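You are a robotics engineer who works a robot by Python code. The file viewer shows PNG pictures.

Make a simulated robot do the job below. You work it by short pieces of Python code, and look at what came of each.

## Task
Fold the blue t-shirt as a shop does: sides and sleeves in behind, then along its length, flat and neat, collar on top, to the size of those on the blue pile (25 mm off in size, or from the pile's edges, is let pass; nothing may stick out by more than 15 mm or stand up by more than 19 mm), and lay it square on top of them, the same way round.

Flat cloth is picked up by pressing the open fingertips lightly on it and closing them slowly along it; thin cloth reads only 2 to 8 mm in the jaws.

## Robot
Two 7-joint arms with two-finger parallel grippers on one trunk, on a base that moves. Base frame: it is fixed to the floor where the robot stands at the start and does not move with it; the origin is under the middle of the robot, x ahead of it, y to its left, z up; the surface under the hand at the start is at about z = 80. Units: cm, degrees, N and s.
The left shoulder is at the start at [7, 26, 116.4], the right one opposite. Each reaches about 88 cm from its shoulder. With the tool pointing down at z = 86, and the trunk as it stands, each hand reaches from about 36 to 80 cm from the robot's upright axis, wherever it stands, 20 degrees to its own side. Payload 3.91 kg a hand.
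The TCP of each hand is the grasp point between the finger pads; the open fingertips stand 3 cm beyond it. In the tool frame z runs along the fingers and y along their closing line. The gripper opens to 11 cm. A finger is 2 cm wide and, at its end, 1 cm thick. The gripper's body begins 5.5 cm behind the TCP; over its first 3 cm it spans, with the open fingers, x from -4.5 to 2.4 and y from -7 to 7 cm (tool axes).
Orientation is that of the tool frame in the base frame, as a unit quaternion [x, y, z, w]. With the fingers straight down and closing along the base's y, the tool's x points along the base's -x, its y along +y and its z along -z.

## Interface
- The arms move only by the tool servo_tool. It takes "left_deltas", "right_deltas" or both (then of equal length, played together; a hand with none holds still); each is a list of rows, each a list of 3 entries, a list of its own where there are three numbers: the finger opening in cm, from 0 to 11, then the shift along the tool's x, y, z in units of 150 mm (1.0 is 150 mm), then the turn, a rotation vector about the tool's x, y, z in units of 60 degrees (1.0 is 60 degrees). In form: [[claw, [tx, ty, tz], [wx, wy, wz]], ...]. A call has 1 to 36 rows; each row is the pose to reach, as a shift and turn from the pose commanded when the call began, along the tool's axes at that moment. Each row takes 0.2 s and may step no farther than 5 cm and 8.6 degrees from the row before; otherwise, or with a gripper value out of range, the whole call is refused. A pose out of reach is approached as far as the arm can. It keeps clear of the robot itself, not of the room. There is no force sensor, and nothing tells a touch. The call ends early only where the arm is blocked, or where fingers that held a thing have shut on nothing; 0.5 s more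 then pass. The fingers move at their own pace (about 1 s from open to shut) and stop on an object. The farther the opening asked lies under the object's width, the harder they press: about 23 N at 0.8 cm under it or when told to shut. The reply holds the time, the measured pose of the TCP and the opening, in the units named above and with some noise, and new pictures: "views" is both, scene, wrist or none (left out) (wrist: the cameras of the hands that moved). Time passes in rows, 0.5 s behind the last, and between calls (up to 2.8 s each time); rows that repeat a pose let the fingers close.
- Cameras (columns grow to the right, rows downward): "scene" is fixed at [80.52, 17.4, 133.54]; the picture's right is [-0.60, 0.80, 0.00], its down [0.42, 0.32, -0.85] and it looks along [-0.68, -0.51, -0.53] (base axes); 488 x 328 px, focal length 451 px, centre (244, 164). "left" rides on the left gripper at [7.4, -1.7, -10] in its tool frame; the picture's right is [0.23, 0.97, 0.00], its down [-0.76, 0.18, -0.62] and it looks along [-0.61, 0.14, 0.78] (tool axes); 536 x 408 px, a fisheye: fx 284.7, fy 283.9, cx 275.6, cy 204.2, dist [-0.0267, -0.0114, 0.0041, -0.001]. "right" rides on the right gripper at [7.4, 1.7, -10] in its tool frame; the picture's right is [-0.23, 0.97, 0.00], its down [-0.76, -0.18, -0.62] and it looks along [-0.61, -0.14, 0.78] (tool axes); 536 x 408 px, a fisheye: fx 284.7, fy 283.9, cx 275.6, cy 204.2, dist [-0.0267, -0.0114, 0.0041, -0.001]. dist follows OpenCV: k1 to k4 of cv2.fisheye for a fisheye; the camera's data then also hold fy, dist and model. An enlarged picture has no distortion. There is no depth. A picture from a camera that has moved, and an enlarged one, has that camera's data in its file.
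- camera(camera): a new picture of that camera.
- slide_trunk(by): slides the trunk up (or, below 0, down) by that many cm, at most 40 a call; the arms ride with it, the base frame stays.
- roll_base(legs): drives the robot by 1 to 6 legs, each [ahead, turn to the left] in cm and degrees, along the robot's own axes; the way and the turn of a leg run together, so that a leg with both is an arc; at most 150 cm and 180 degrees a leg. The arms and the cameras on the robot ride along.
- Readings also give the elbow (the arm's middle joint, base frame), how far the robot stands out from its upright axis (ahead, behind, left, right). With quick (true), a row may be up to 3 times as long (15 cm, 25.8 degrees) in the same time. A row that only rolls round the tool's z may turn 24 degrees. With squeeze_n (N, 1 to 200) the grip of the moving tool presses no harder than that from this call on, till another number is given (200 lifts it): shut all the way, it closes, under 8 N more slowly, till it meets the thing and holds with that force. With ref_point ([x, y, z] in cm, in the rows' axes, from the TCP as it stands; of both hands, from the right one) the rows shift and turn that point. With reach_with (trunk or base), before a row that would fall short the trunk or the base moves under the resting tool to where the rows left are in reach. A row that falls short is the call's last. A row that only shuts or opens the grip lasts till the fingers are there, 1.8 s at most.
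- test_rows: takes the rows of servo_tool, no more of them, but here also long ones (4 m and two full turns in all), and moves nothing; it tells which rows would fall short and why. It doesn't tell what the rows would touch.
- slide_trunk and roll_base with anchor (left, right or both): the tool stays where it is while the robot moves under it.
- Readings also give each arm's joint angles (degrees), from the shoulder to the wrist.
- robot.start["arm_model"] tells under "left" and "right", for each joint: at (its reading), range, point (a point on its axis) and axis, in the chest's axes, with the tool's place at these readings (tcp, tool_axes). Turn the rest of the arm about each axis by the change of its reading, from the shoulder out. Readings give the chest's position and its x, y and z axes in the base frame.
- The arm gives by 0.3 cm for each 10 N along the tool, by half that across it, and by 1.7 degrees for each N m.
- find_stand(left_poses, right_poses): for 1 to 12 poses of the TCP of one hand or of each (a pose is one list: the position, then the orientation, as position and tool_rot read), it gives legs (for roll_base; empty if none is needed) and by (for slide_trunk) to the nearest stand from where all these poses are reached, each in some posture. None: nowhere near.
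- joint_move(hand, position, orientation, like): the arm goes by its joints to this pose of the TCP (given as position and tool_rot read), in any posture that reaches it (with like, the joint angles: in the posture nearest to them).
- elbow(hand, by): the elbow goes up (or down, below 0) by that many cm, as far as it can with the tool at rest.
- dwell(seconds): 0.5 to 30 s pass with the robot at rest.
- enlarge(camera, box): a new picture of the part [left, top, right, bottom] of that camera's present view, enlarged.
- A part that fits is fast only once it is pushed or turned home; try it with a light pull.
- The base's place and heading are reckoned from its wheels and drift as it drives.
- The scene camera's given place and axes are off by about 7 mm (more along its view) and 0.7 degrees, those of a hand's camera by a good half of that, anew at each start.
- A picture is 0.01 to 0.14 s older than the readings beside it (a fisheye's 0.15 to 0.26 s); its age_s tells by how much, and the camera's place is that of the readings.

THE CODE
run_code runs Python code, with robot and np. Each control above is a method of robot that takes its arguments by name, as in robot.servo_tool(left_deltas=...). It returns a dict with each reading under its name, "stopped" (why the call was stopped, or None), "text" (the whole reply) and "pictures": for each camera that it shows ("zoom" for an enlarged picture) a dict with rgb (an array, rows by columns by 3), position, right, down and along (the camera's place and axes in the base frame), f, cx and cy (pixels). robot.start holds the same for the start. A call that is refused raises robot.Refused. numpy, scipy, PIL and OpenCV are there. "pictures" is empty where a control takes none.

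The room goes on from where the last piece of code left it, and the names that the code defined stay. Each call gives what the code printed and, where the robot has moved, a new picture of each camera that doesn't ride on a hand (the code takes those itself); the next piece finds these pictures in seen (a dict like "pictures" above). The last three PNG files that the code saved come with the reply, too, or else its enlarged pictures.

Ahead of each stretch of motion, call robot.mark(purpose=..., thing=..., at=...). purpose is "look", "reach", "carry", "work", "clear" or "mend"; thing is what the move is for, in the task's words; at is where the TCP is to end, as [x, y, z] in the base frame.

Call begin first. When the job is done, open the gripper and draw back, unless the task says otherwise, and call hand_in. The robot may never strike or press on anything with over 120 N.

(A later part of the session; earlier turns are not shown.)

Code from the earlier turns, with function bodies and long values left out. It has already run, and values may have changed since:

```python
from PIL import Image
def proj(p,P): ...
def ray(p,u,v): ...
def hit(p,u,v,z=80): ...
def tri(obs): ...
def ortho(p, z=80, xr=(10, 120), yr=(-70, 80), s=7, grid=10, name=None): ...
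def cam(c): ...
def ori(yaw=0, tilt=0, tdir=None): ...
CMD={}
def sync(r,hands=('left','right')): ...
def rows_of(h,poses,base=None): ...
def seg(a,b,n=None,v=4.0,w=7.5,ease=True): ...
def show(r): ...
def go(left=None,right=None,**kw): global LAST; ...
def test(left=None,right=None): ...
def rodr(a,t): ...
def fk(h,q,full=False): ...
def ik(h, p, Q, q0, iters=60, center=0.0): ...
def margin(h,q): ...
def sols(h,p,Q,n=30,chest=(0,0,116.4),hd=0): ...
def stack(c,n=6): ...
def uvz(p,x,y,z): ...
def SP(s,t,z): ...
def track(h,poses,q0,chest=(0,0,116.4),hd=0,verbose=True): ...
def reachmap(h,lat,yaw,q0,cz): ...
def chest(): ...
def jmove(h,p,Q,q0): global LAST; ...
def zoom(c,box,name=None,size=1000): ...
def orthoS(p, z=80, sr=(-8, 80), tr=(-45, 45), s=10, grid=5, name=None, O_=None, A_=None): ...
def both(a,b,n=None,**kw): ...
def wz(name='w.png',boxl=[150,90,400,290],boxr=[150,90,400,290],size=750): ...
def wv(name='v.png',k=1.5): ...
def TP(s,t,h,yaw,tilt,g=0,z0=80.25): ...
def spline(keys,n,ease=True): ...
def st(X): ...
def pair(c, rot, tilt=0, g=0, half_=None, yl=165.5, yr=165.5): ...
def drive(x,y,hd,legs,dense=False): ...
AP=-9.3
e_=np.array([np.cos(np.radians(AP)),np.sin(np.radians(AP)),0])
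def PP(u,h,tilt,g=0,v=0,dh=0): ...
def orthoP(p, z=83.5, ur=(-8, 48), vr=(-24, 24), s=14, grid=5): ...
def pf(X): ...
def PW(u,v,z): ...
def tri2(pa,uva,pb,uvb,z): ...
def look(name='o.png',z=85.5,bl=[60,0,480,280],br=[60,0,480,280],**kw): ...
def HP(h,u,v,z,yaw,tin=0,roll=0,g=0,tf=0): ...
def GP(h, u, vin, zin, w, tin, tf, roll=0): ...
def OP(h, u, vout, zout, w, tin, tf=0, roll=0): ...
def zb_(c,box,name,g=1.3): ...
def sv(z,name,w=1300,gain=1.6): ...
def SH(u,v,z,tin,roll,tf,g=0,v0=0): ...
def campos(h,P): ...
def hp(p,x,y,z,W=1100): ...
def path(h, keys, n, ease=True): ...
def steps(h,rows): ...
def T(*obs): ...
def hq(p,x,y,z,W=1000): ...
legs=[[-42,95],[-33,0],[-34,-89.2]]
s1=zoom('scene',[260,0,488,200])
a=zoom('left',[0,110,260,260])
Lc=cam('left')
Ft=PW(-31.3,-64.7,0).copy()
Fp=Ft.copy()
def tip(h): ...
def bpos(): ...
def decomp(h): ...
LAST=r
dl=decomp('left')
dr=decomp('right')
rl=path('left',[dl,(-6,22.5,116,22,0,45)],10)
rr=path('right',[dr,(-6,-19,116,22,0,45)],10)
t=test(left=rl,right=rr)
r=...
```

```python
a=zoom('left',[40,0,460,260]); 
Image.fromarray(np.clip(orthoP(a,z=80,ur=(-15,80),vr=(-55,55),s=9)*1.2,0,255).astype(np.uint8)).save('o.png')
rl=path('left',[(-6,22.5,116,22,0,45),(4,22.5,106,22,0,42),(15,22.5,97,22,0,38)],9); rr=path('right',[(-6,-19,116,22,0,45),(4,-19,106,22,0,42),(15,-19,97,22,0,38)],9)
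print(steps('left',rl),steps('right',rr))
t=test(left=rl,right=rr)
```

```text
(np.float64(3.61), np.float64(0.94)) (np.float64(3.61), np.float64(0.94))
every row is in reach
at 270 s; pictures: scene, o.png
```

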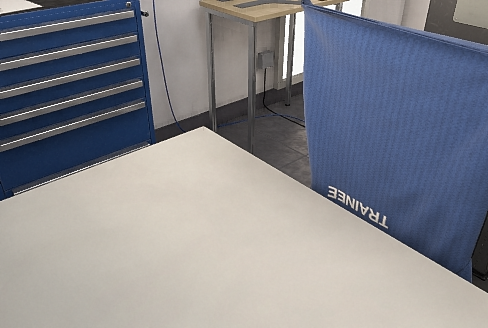

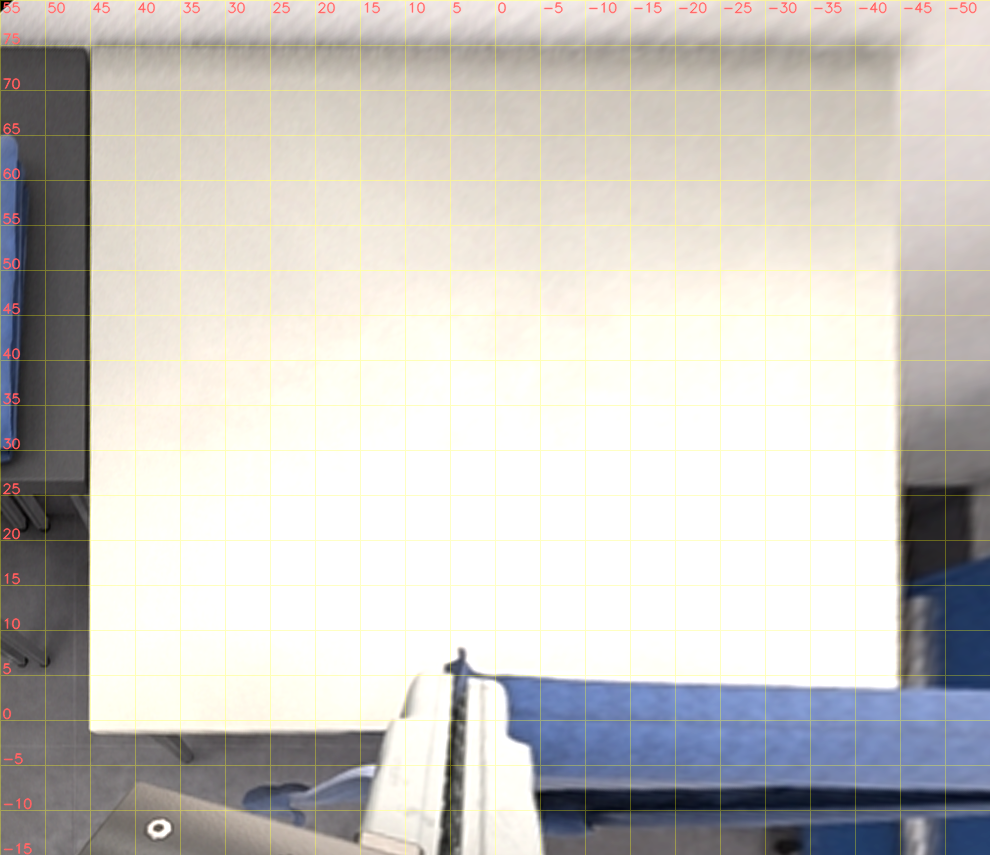

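```python
r=go(left=rl,right=rr)
if not r['stopped']:
    r=robot.roll_base(legs=[[49,0]]); LAST=r; sync(r); show(r)
    if r['stopped']: print(r['text'])
print(bpos(),decomp('left'),decomp('right'))
wv()
```

```text
t 272.7 stopped None
  left [32.45, 12.46, 99.11] [0.92, -0.138, 0.305, 0.205] g 0.25 J [102.4, 34.6, -115.3, 79.5, -32.0, 1.2, -46.2] el [2.4, 40.51, 124.2]
  right [25.38, -30.72, 99.04] [0.014, 0.93, 0.153, 0.334] g 0.41 J [90.6, 32.5, -90.9, 72.6, -46.6, -3.3, 120.0] el [-12.9, -47.1, 118.8]
  base [-44.57, 3.27, -10.8] chest [-44.57, 3.43, 118.46]
t 276.1 stopped None
  left [81.14, 1.18, 99.07] [0.919, -0.145, 0.303, 0.208] g 0.25 J [102.4, 34.6, -115.3, 79.5, -32.0, 1.2, -46.2] el [51.5, 29.7, 124.2]
  right [73.34, -41.87, 99.04] [0.022, 0.93, 0.151, 0.335] g 0.41 J [90.6, 32.6, -90.9, 72.7, -46.6, -3.4, 120.1] el [34.7, -57.7, 118.8]
  base [3.3, -6.25, -11.9] chest [3.99, -6.58, 118.45]
[-12.5   0.4  -2.6] (np.float64(64.8), np.float64(19.2), np.float64(96.9), np.float64(22.55), np.float64(0.83), np.float64(37.77)) (np.float64(64.1), np.float64(-22.3), np.float64(96.8), np.float64(21.36), np.float64(0.92), np.float64(38.38))
at 276 s; pictures: scene, v.png
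```

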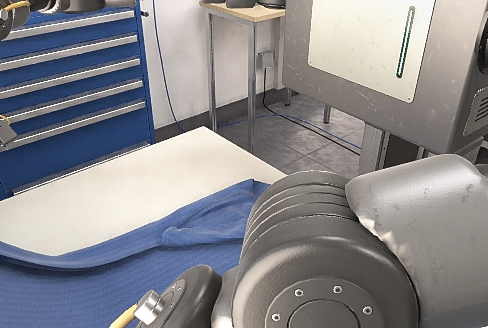

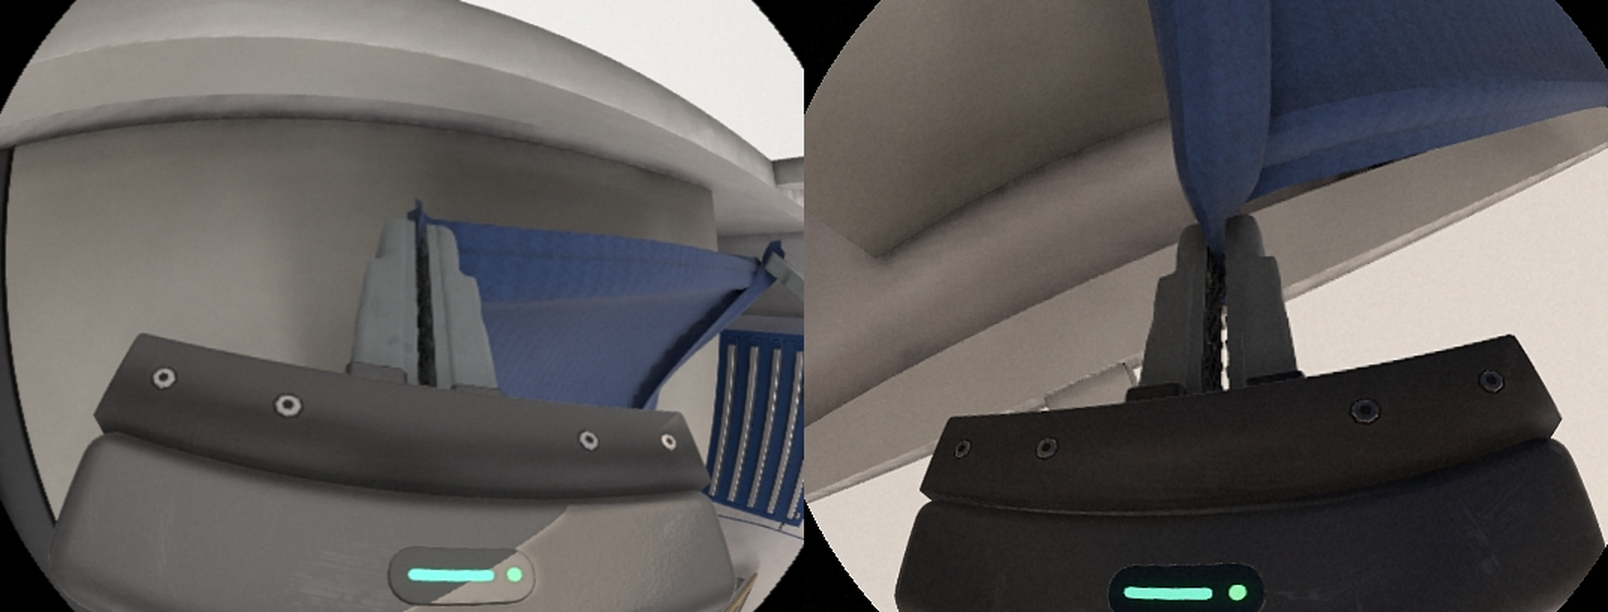

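```python
Lc=cam('left');Rc=cam('right')
def uz(p,x,y):
    d=ray(p,x/1.5,y/1.5); o=pf(p['position']); return o[[0,2]],np.array([d@e_,d[2]])
def inter(a,b):
    s=np.linalg.solve(np.c_[a[1],-b[1]],b[0]-a[0]); return (a[0]+s[0]*a[1]).round(1)
for nm,l,r_ in [('table edge',(270,118),(1000-804,185)),('frame low back',(270,95),(1000-804,317)),('frame low front',(270,37),(1000-804,392))]:
    A_=uz(Lc,*l);B_=uz(Rc,*r_); print(nm,inter(A_,B_),A_,B_)
s1=zoom('scene',[0,130,290,328]); sv(s1,'a.png',1100,gain=1.3)
Image.fromarray(orthoP(seen['scene'],z=80.5,ur=(-10,76),vr=(-46,46),s=11)).save('o.png')
```

```text
table edge [76.2 80.1] (array([ 63.5, 110.5]), array([ 0.38, -0.92])) (array([ 50.3, 102.6]), array([ 0.74, -0.64]))
frame low back [72.2 92.5] (array([ 63.5, 110.5]), array([ 0.43, -0.9 ])) (array([ 50.3, 102.6]), array([ 0.86, -0.4 ]))
frame low front [72.9 96.4] (array([ 63.5, 110.5]), array([ 0.55, -0.83])) (array([ 50.3, 102.6]), array([ 0.89, -0.24]))
at 276 s; pictures: a.png, o.png
```

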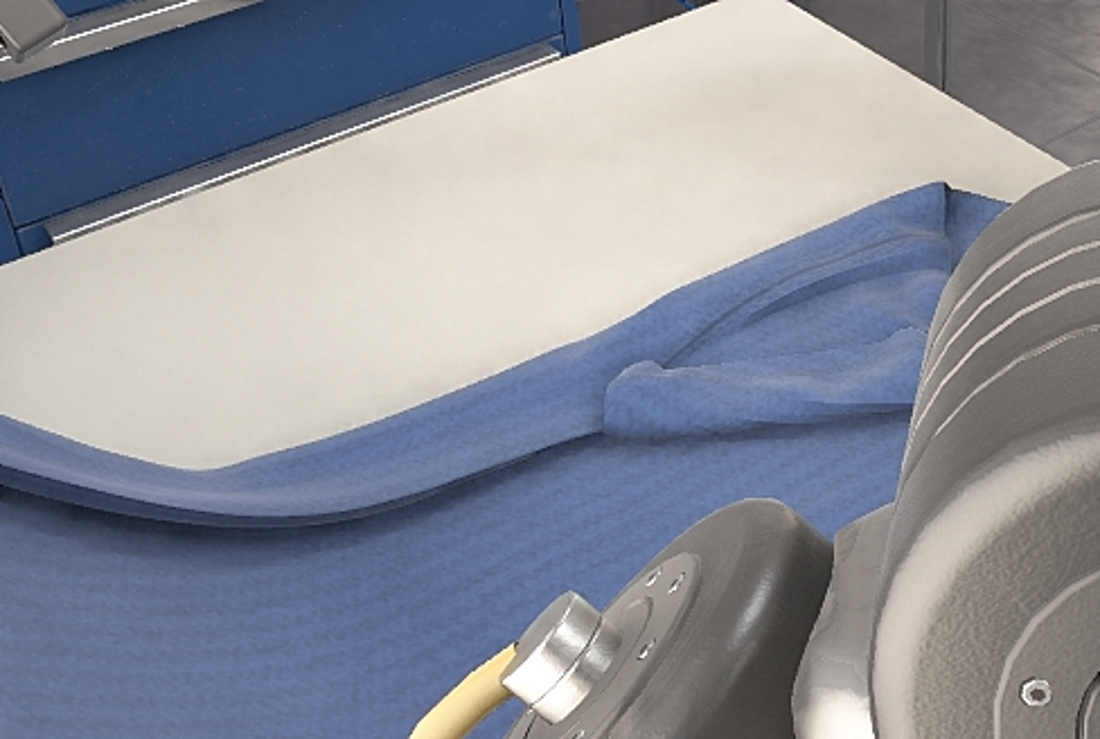

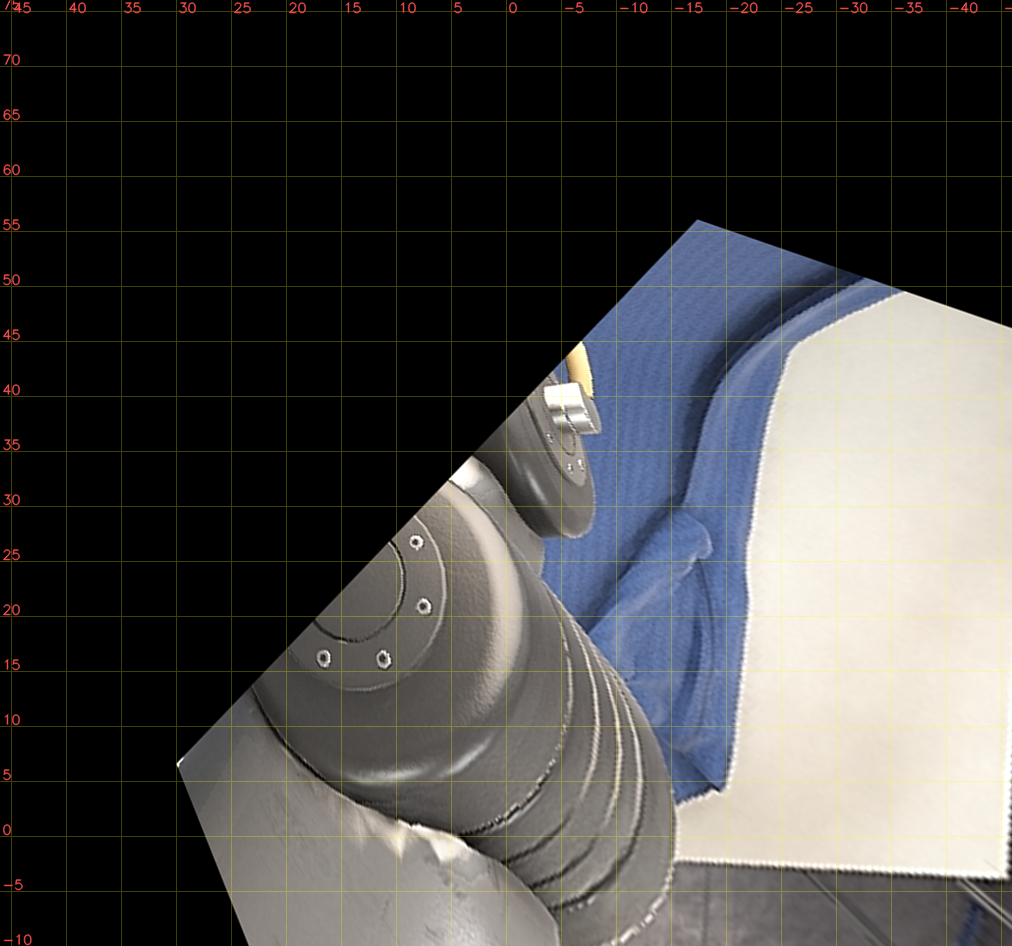

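```python
dl=decomp('left'); dr=decomp('right')
rl=path('left',[dl,(67.6,19.4,91,20,0,44),(70.2,19.6,82.6,15,0,48)],8); rr=path('right',[dr,(67.3,-22.3,91,20,0,44),(70.0,-22.3,82.8,12,0,48)],8)
print(steps('left',rl),steps('right',rr))
print([campos('left',p)[0] for p in rl[1::2]])
t=test(left=rl,right=rr)
if 'every row is in reach' in t['text']:
    r=go(left=rl,right=rr)
    wv()
    s1=zoom('scene',[0,130,488,328]); sv(s1,'a.png',1100,gain=1.3)
```

```text
(np.float64(2.19), np.float64(1.97)) (np.float64(2.17), np.float64(2.27))
[array([ 64.3,  25.6, 107.4]), array([ 65. ,  25.4, 103.5]), array([65.7, 25. , 99.5]), array([66.1, 24.6, 96.2])]
every row is in reach
t 278.5 stopped None
  left [85.83, 0.38, 84.59] [0.898, -0.126, 0.394, 0.153] g 0.26 J [83.6, 26.3, -117.4, 62.9, -14.1, -11.6, -55.7] el [53.0, 24.4, 113.1]
  right [78.69, -42.19, 84.87] [0.032, 0.909, 0.063, 0.412] g 0.41 J [76.2, 22.2, -96.8, 54.9, -24.0, -13.3, 107.5] el [37.4, -51.8, 109.4]
  base [3.3, -6.25, -11.9] chest [3.87, -6.56, 118.41]
at 279 s; pictures: scene, v.png, a.png
```

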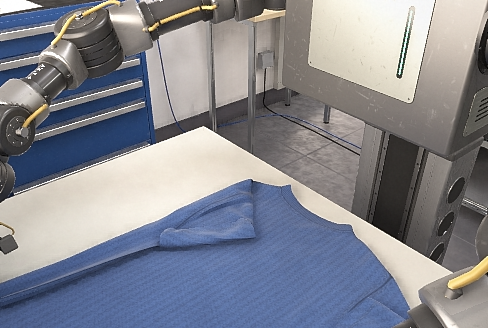

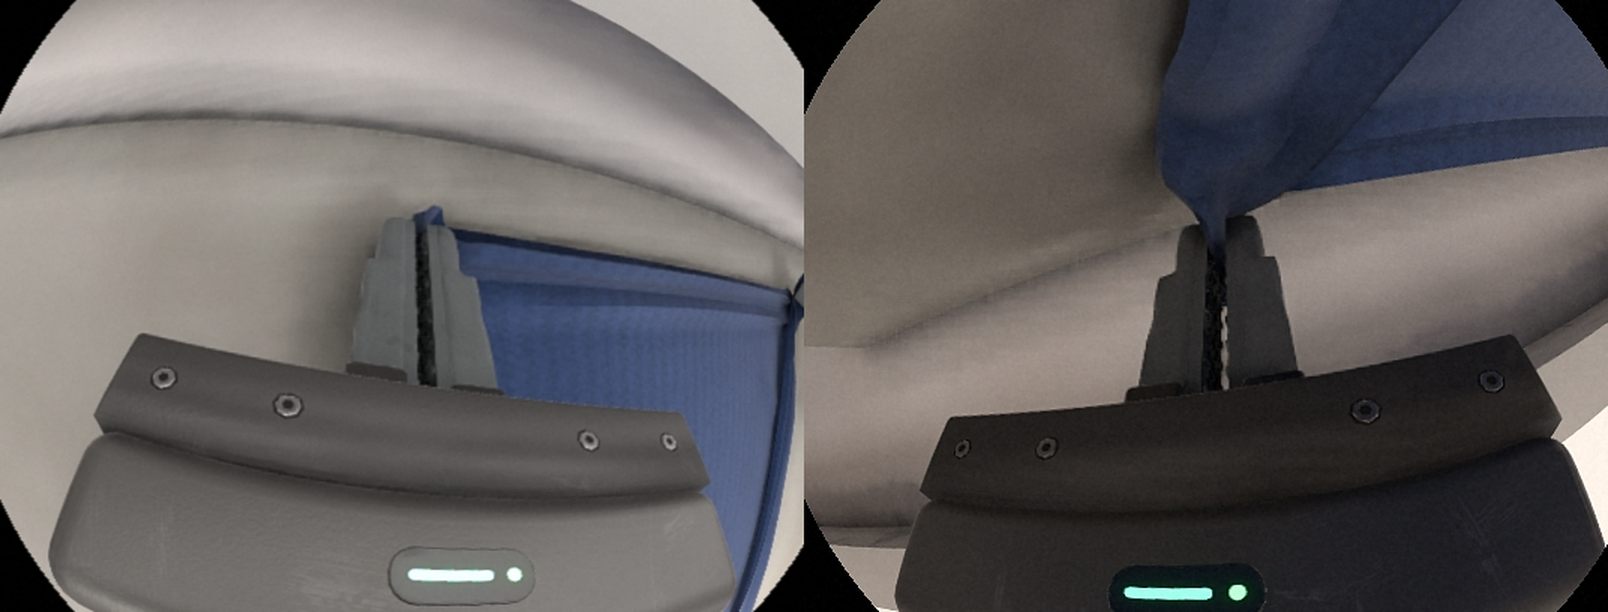

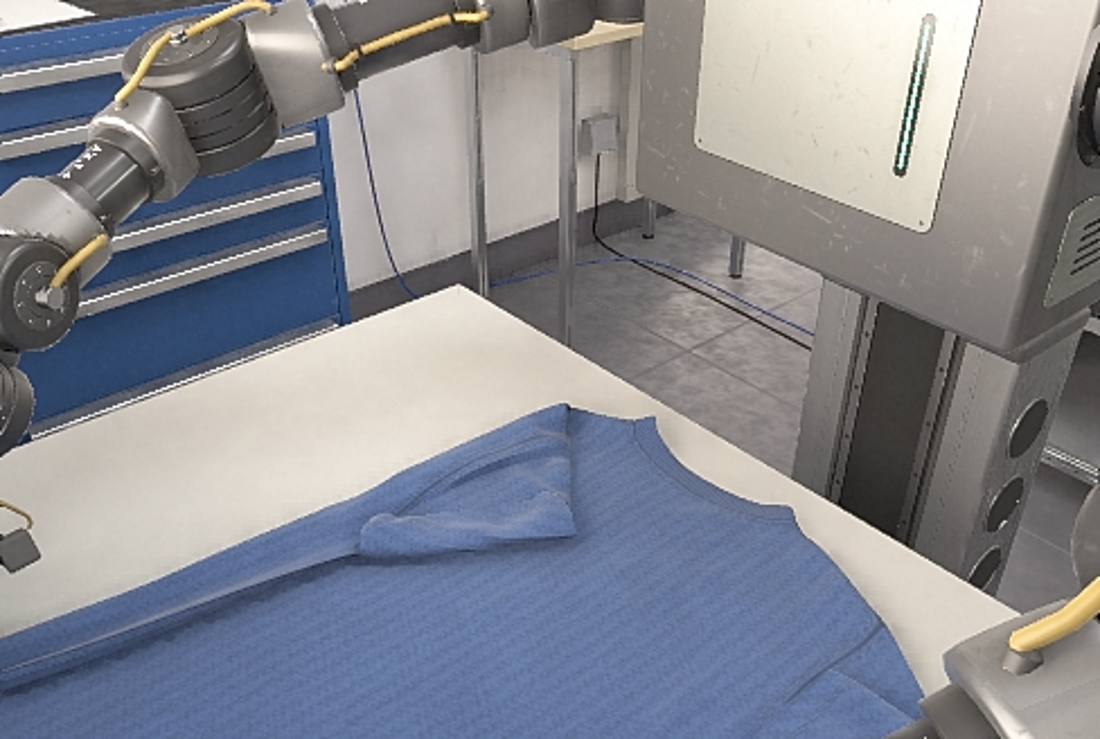

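```python
sc=seen['scene']
S1=zoom('scene',[130,110,430,328])
c0=hit(sc,204.5,126.3,80); p1=hit(sc,0,204.5,80); p2=hit(sc,440,264,80)
print(c0,np.degrees(np.arctan2(*(p1-c0)[[1,0]])),np.degrees(np.arctan2(*(p2-c0)[[1,0]]))-90)
AS=-11.5; es=np.array([np.cos(np.radians(AS)),np.sin(np.radians(AS)),0]); ns=np.array([-es[1],es[0],0])
Os=c0+1.2*es+45*ns; Os[2]=0
def orthoT(p,z=80.5,ur=(-5,60),vr=(-30,40),s=16,grid=5): return orthoS(p,z=z,sr=vr,tr=ur,s=s,grid=grid,O_=Os,A_=-AS)
def pfs(X): return np.array([(X-Os)@es,(X-Os)@ns,X[2]]).round(1)
def gain(im,g=1.5): return np.clip(im.astype(float)*g,0,255).astype(np.uint8)
Image.fromarray(gain(orthoT(cam('scene')),1.2)).save('o.png')
S2=zoom('scene',[140,160,300,280]); sv(S2,'a.png',1100,gain=1.5)
S3=zoom('scene',[300,220,440,328]); sv(S3,'b.png',900,gain=1.5)
```

```text
[  3.77 -53.11  80.  ] -11.520003928584334 -12.29282701594039
at 279 s; pictures: o.png, a.png, b.png
```

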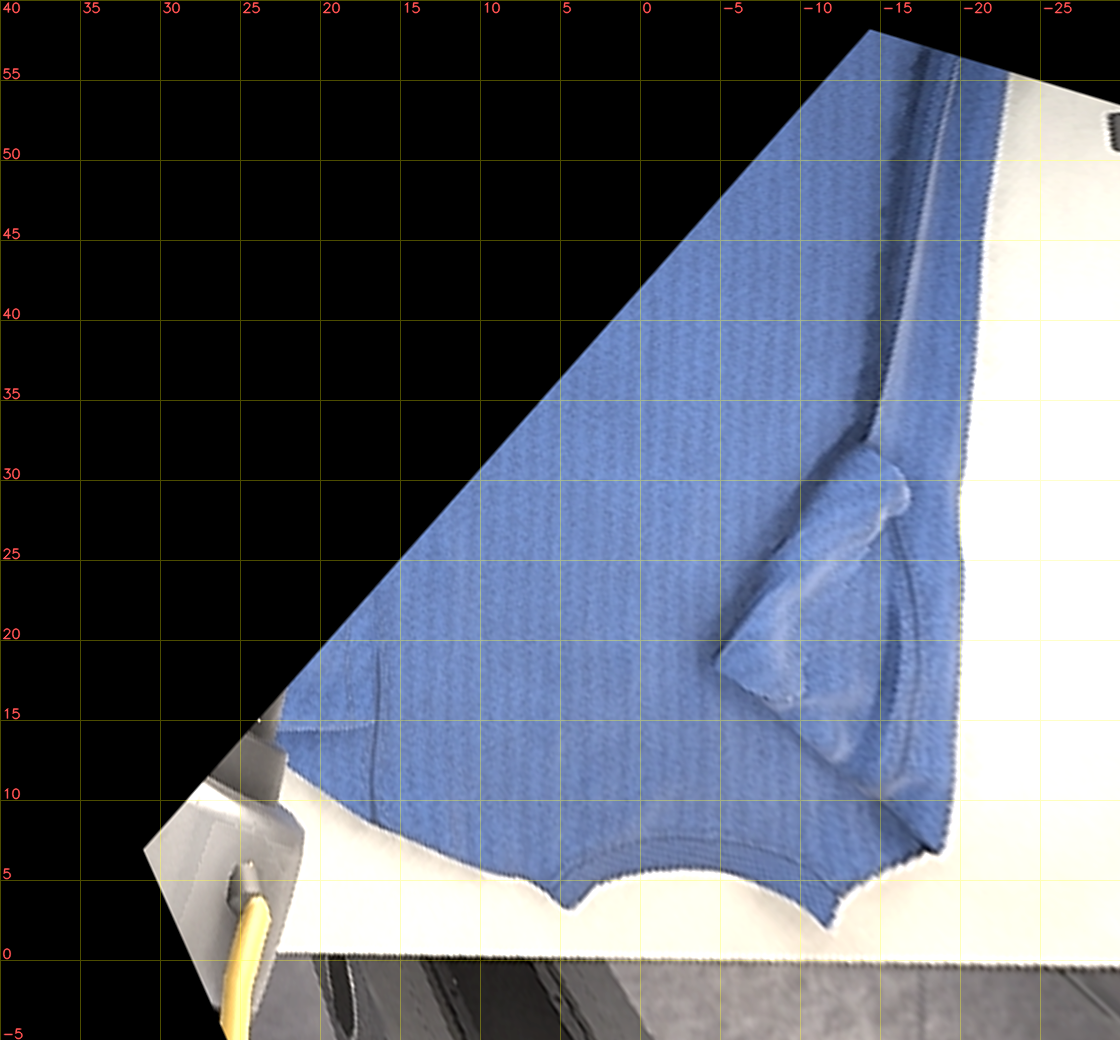

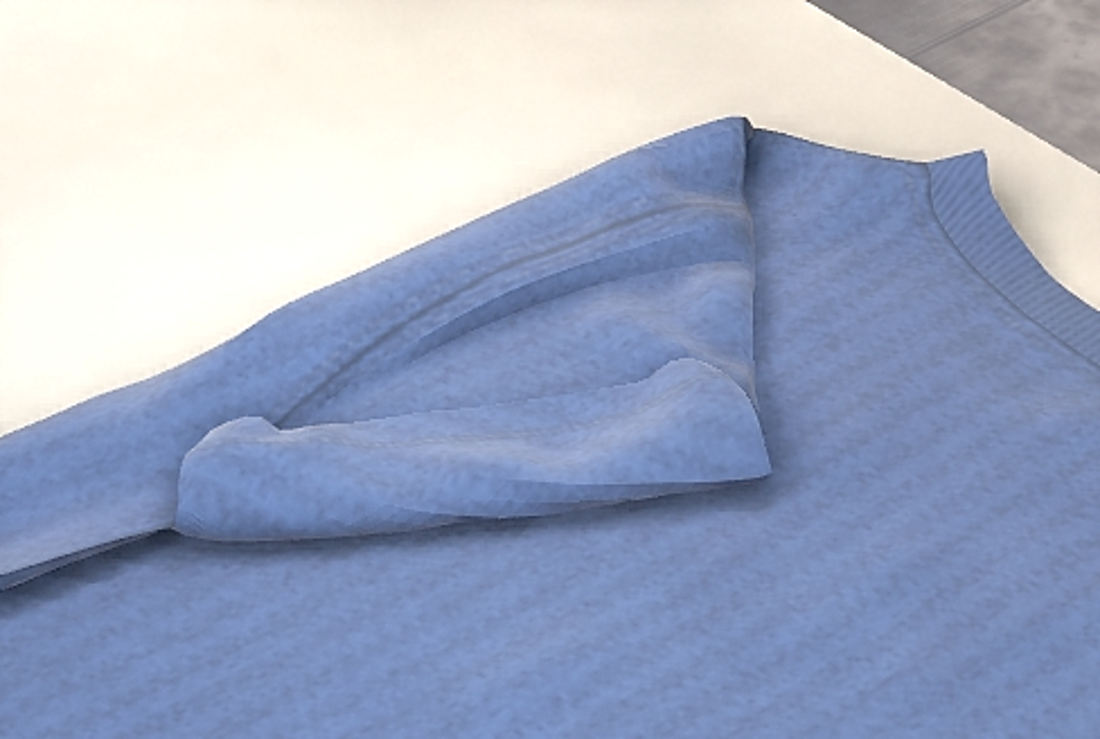

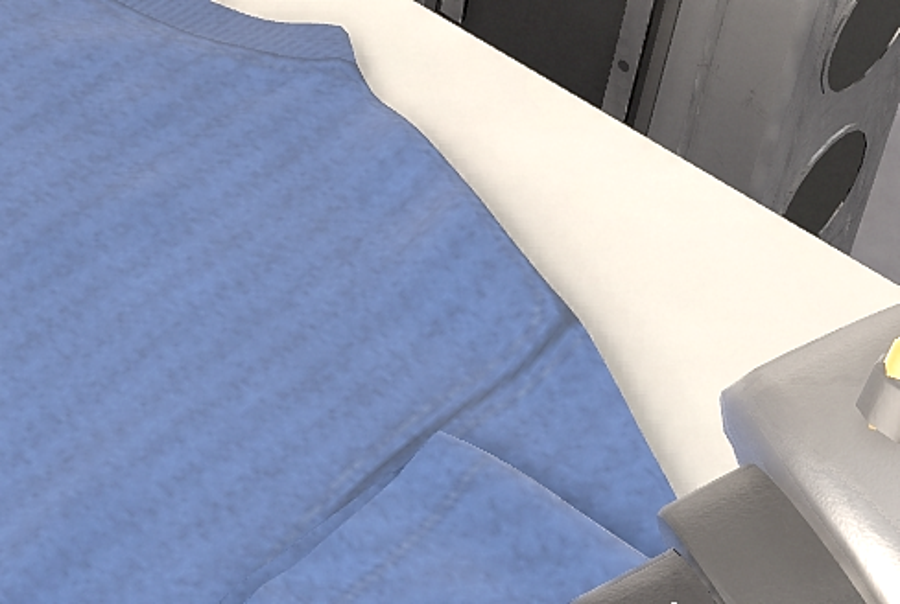

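```python
dr=decomp('right'); print(dr)
rr=path('right',[dr,(69.8,-20.3,86,8,0,46),(69.5,-15.5,86.3,-4,0,42),(69.4,-11.2,82.8,-14,0,40)],9)
print(steps('right',rr))
def lowest(h,P):
    pts=np.array([[x,y,-5.5] for x in (-4.5,2.4) for y in (-7,7)]+[[x,y,3] for x in (-1,1) for y in (-1-P[2]/2,1+P[2]/2)])
    W=P[0]+P[1].apply(pts); return W[:4,2].min().round(1),W[4:,2].min().round(2)
print([lowest('right',p) for p in rr[-3:]])
t=test(right=rr)
if 'every row is in reach' in t['text']:
    robot.mark(purpose='work',thing='blue t-shirt (fold the right side in at the hem)',at=list(map(float,rr[-1][0])))
    r=go(right=rr)
    wv()
    Zl=zoom('left',[230,100,536,408]); Zr=zoom('right',[120,0,536,220])
    Image.fromarray(np.hstack([gain(orthoP(Z,z=81,ur=(45,78),vr=(-28,24),s=15),1.5) for Z in (Zl,Zr)])).save('o.png')
    Image.fromarray(gain(orthoT(cam('scene')),1.2)).save('a.png')
```

```text
(np.float64(70.0), np.float64(-22.3), np.float64(82.8), np.float64(12.0), np.float64(0.0), np.float64(48.0))
(np.float64(1.99), np.float64(4.14))
[(np.float64(89.4), np.float64(84.66)), (np.float64(87.8), np.float64(83.3)), (np.float64(86.3), np.float64(81.97))]
every row is in reach
t 281.1 stopped None
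  left [85.91, 0.41, 84.61] [0.898, -0.126, 0.394, 0.152] g 0.24 J [83.6, 26.2, -117.4, 62.7, -14.2, -11.6, -55.7] el [53.0, 24.4, 113.1]
  right [80.46, -29.94, 85.07] [0.117, 0.926, -0.142, 0.329] g 0.4 J [75.9, -15.6, -79.6, 8.0, -37.4, -37.8, 94.2] el [42.1, -27.7, 110.3]
  base [3.3, -6.25, -11.9] chest [3.9, -6.61, 118.45]
at 281 s; pictures: scene, v.png, o.png, a.png
```

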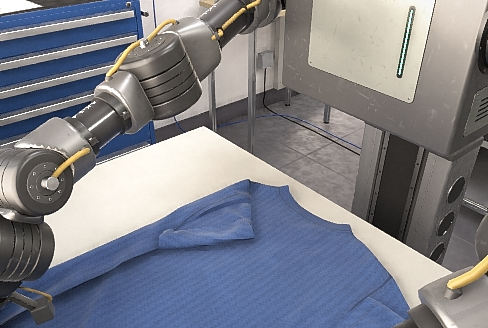

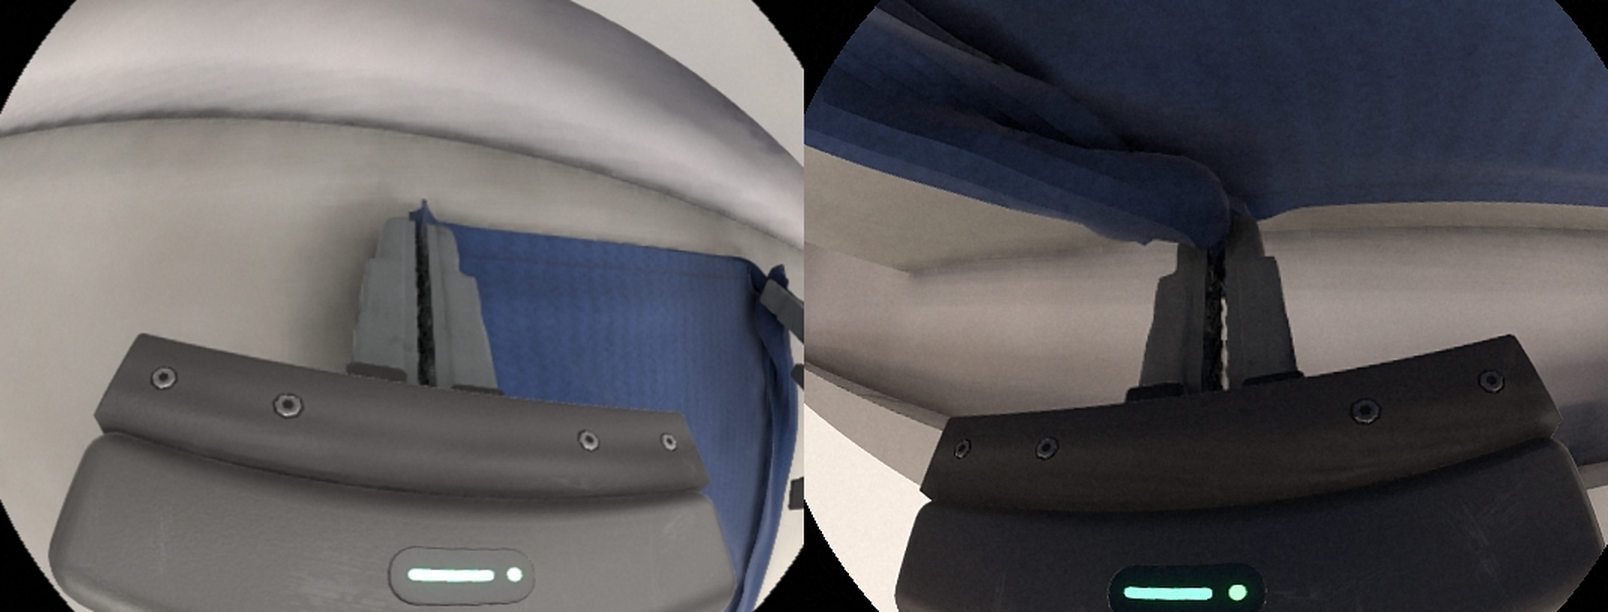

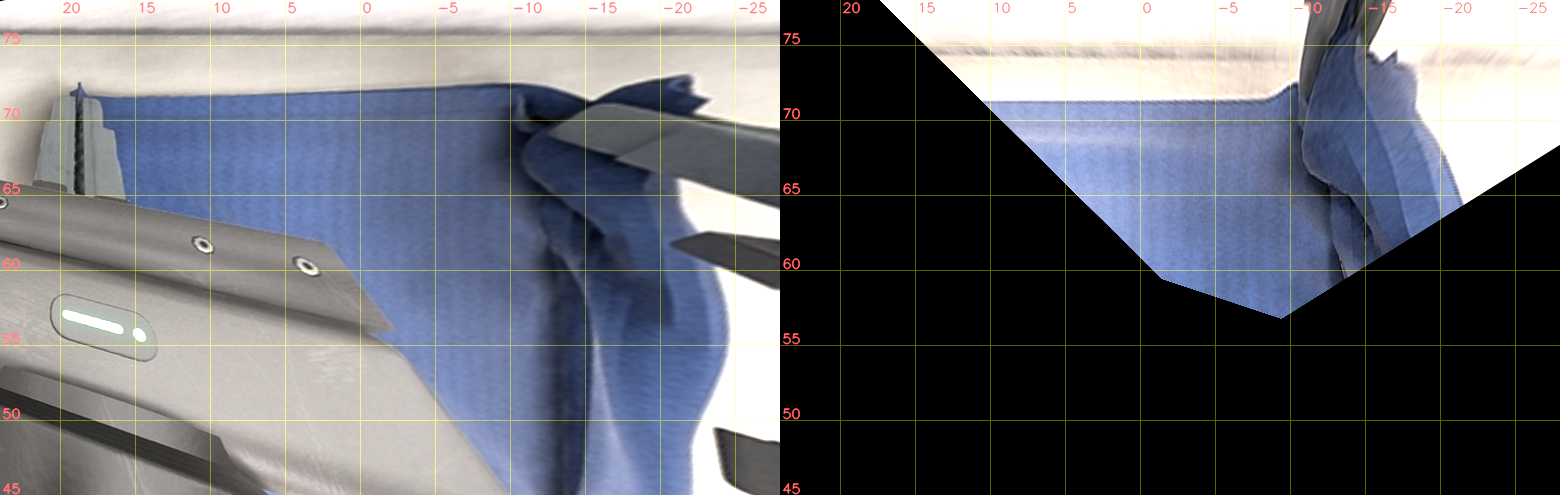

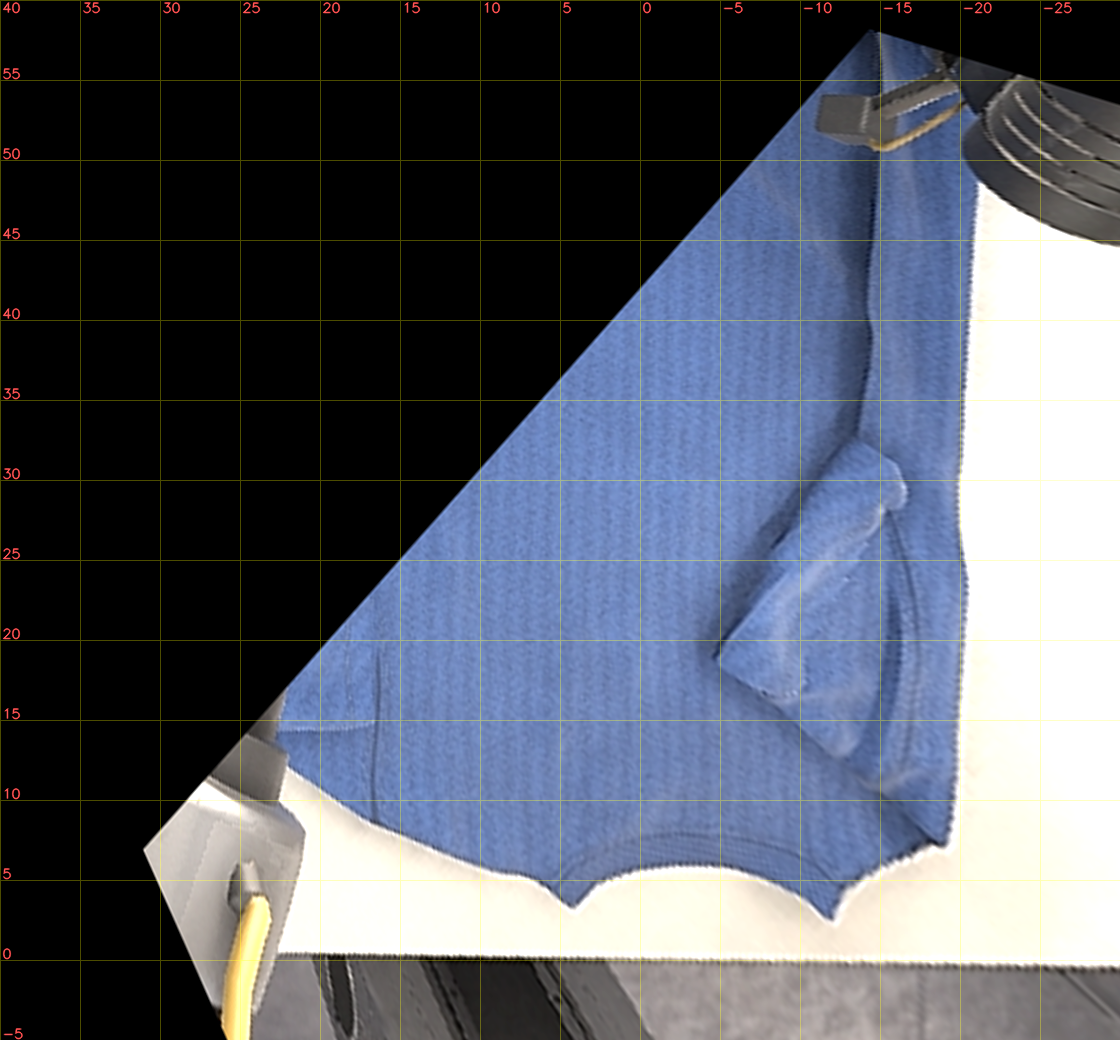

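```python
dr=decomp('right'); print(dr)
rr=path('right',[dr,(69.3,-8.6,83.4,-8,0,45),(69.2,-6.0,82.4,-4,0,48)],5)
print(steps('right',rr),[lowest('right',p) for p in rr[-2:]])
t=test(right=rr)
if 'every row is in reach' in t['text']:
    r=go(right=rr)
    wv()
    Zl=zoom('left',[300,120,536,408]); Zr=zoom('right',[0,0,400,220]); sv(Zl,'b.png',1000,gain=2)
    Image.fromarray(np.hstack([gain(orthoP(Z,z=81.5,ur=(40,78),vr=(-28,10),s=18),1.5) for Z in (Zl,Zr)])).save('o.png')
```

```text
(np.float64(69.4), np.float64(-11.2), np.float64(82.8), np.float64(-14.0), np.float64(0.0), np.float64(40.0))
(np.float64(1.3), np.float64(2.93)) [(np.float64(86.6), np.float64(82.21)), (np.float64(86.0), np.float64(81.61))]
every row is in reach
t 282.8 stopped None
  left [85.91, 0.46, 84.62] [0.898, -0.126, 0.394, 0.152] g 0.24 J [83.6, 26.2, -117.4, 62.7, -14.2, -11.6, -55.7] el [53.0, 24.4, 113.2]
  right [80.66, -25.28, 84.44] [0.09, 0.909, -0.065, 0.402] g 0.4 J [75.2, -5.9, -94.4, 36.2, -35.3, -36.7, 115.2] el [42.1, -34.0, 108.7]
  base [3.3, -6.25, -11.9] chest [3.9, -6.55, 118.47]
at 283 s; pictures: scene, v.png, b.png, o.png
```

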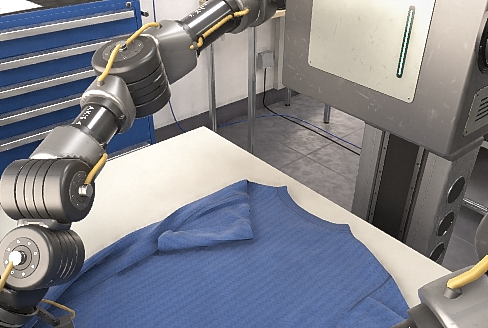

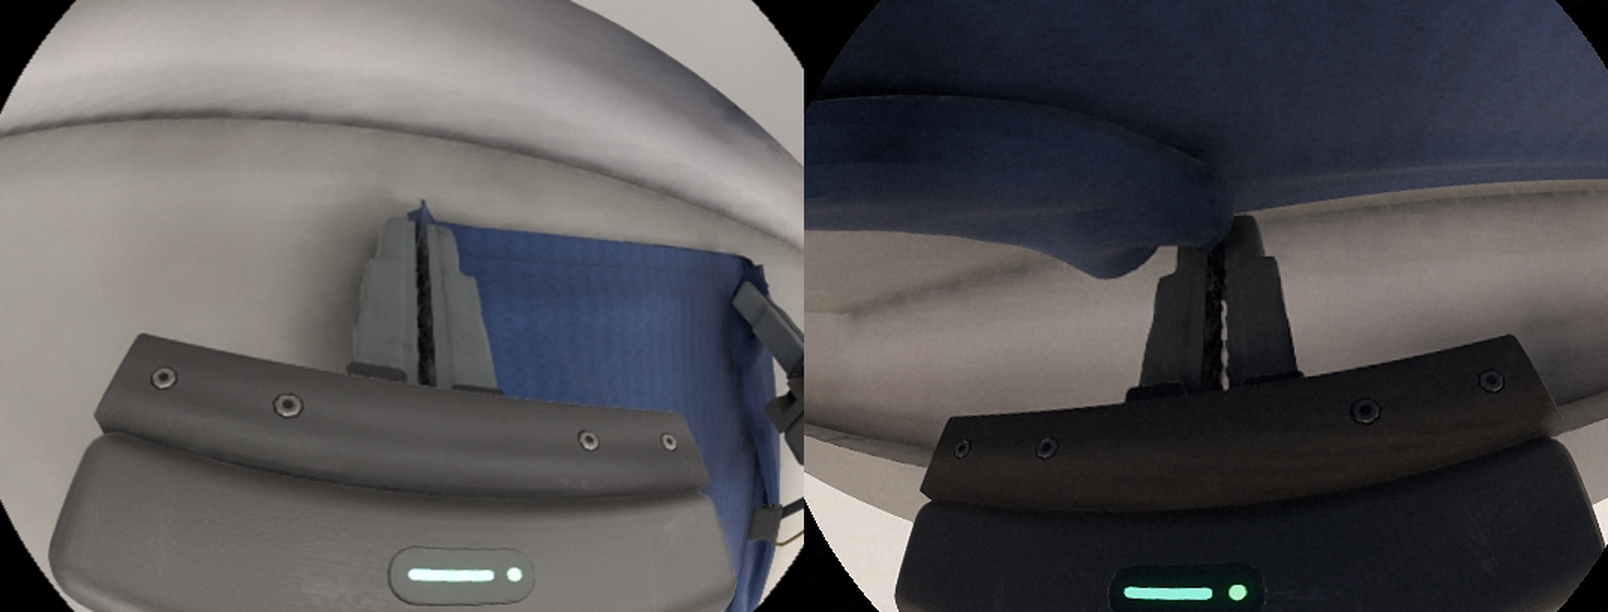

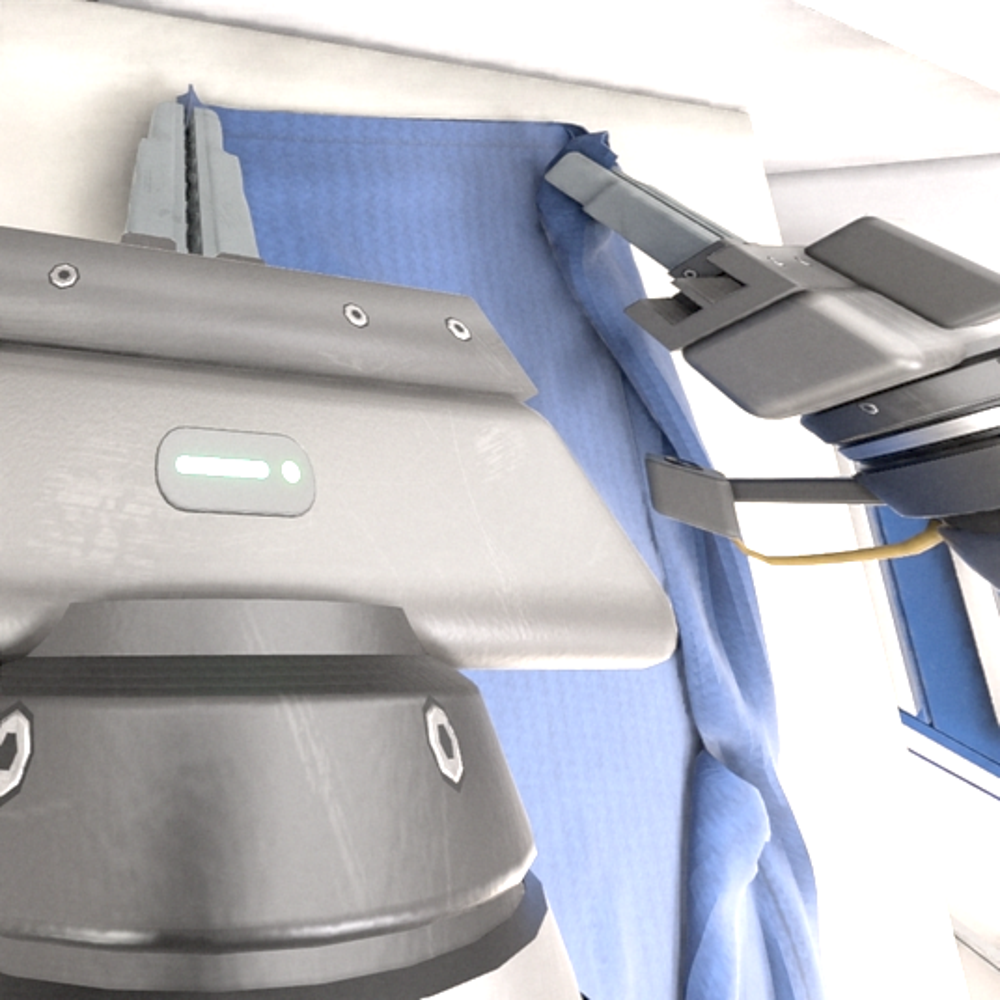

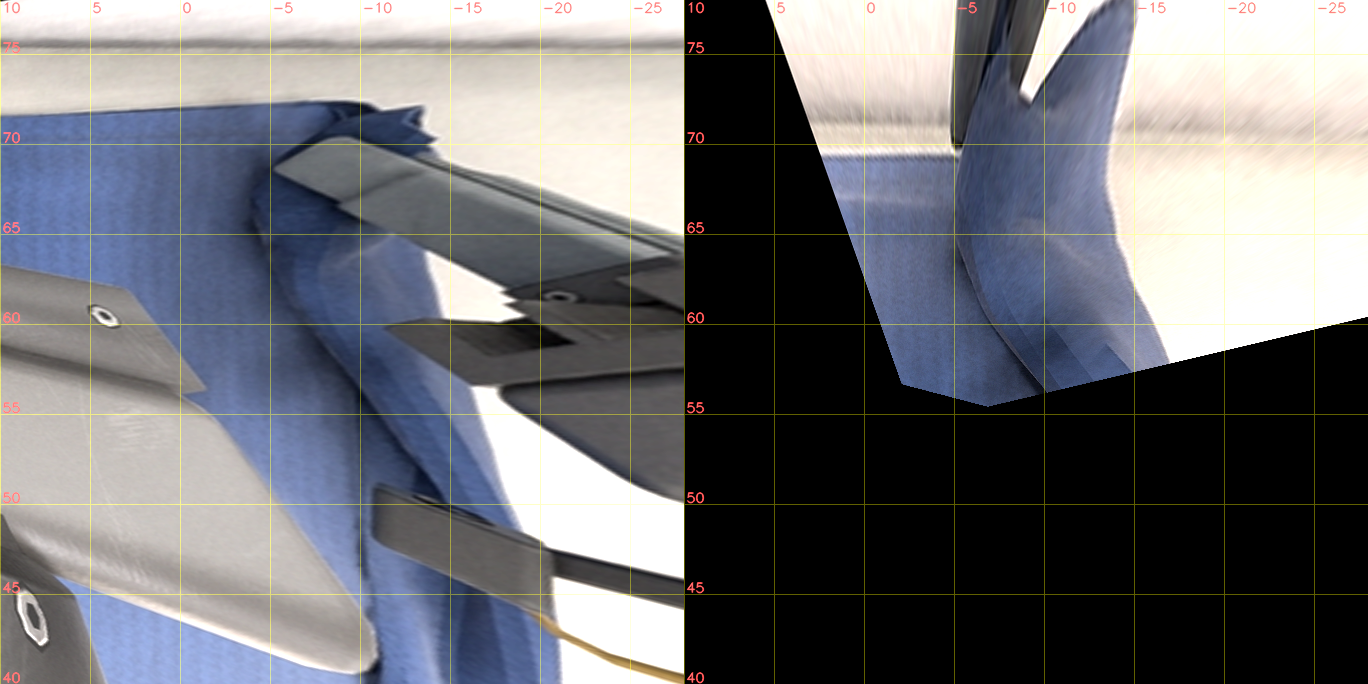

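```python
dr=decomp('right'); print(dr)
rr=path('right',[dr,(68.8,-5.5,86.5,10,0,46),(68.2,-4.5,89.5,28,0,45)],7)
print(steps('right',rr),[lowest('right',p) for p in rr[-2:]])
t=test(right=rr)
if 'every row is in reach' in t['text']:
    robot.mark(purpose='mend',thing='blue t-shirt (free the right seam)',at=list(map(float,rr[-1][0])))
    r=go(right=rr)
    wv()
    Zl=zoom('left',[380,100,536,408]); sv(Zl,'b.png',1000,gain=2)
    s1=zoom('scene',[20,160,300,328]); sv(s1,'a.png',1100,gain=1.3)
```

```text
(np.float64(69.2), np.float64(-6.0), np.float64(82.4), np.float64(-4.0), np.float64(0.0), np.float64(48.0))
(np.float64(1.42), np.float64(5.26)) [(np.float64(90.8), np.float64(88.07)), (np.float64(90.8), np.float64(88.46))]
every row is in reach
t 285.7 stopped None
  left [85.91, 0.44, 84.62] [0.898, -0.126, 0.394, 0.152] g 0.24 J [83.7, 26.2, -117.4, 62.7, -14.2, -11.6, -55.7] el [53.0, 24.4, 113.1]
  right [79.98, -25.36, 91.38] [-0.019, 0.9, 0.193, 0.39] g 0.4 J [78.3, 11.6, -87.2, 54.7, -31.5, -8.4, 109.5] el [40.7, -45.5, 110.9]
  base [3.3, -6.25, -11.9] chest [3.9, -6.57, 118.42]
at 286 s; pictures: scene, v.png, b.png, a.png
```

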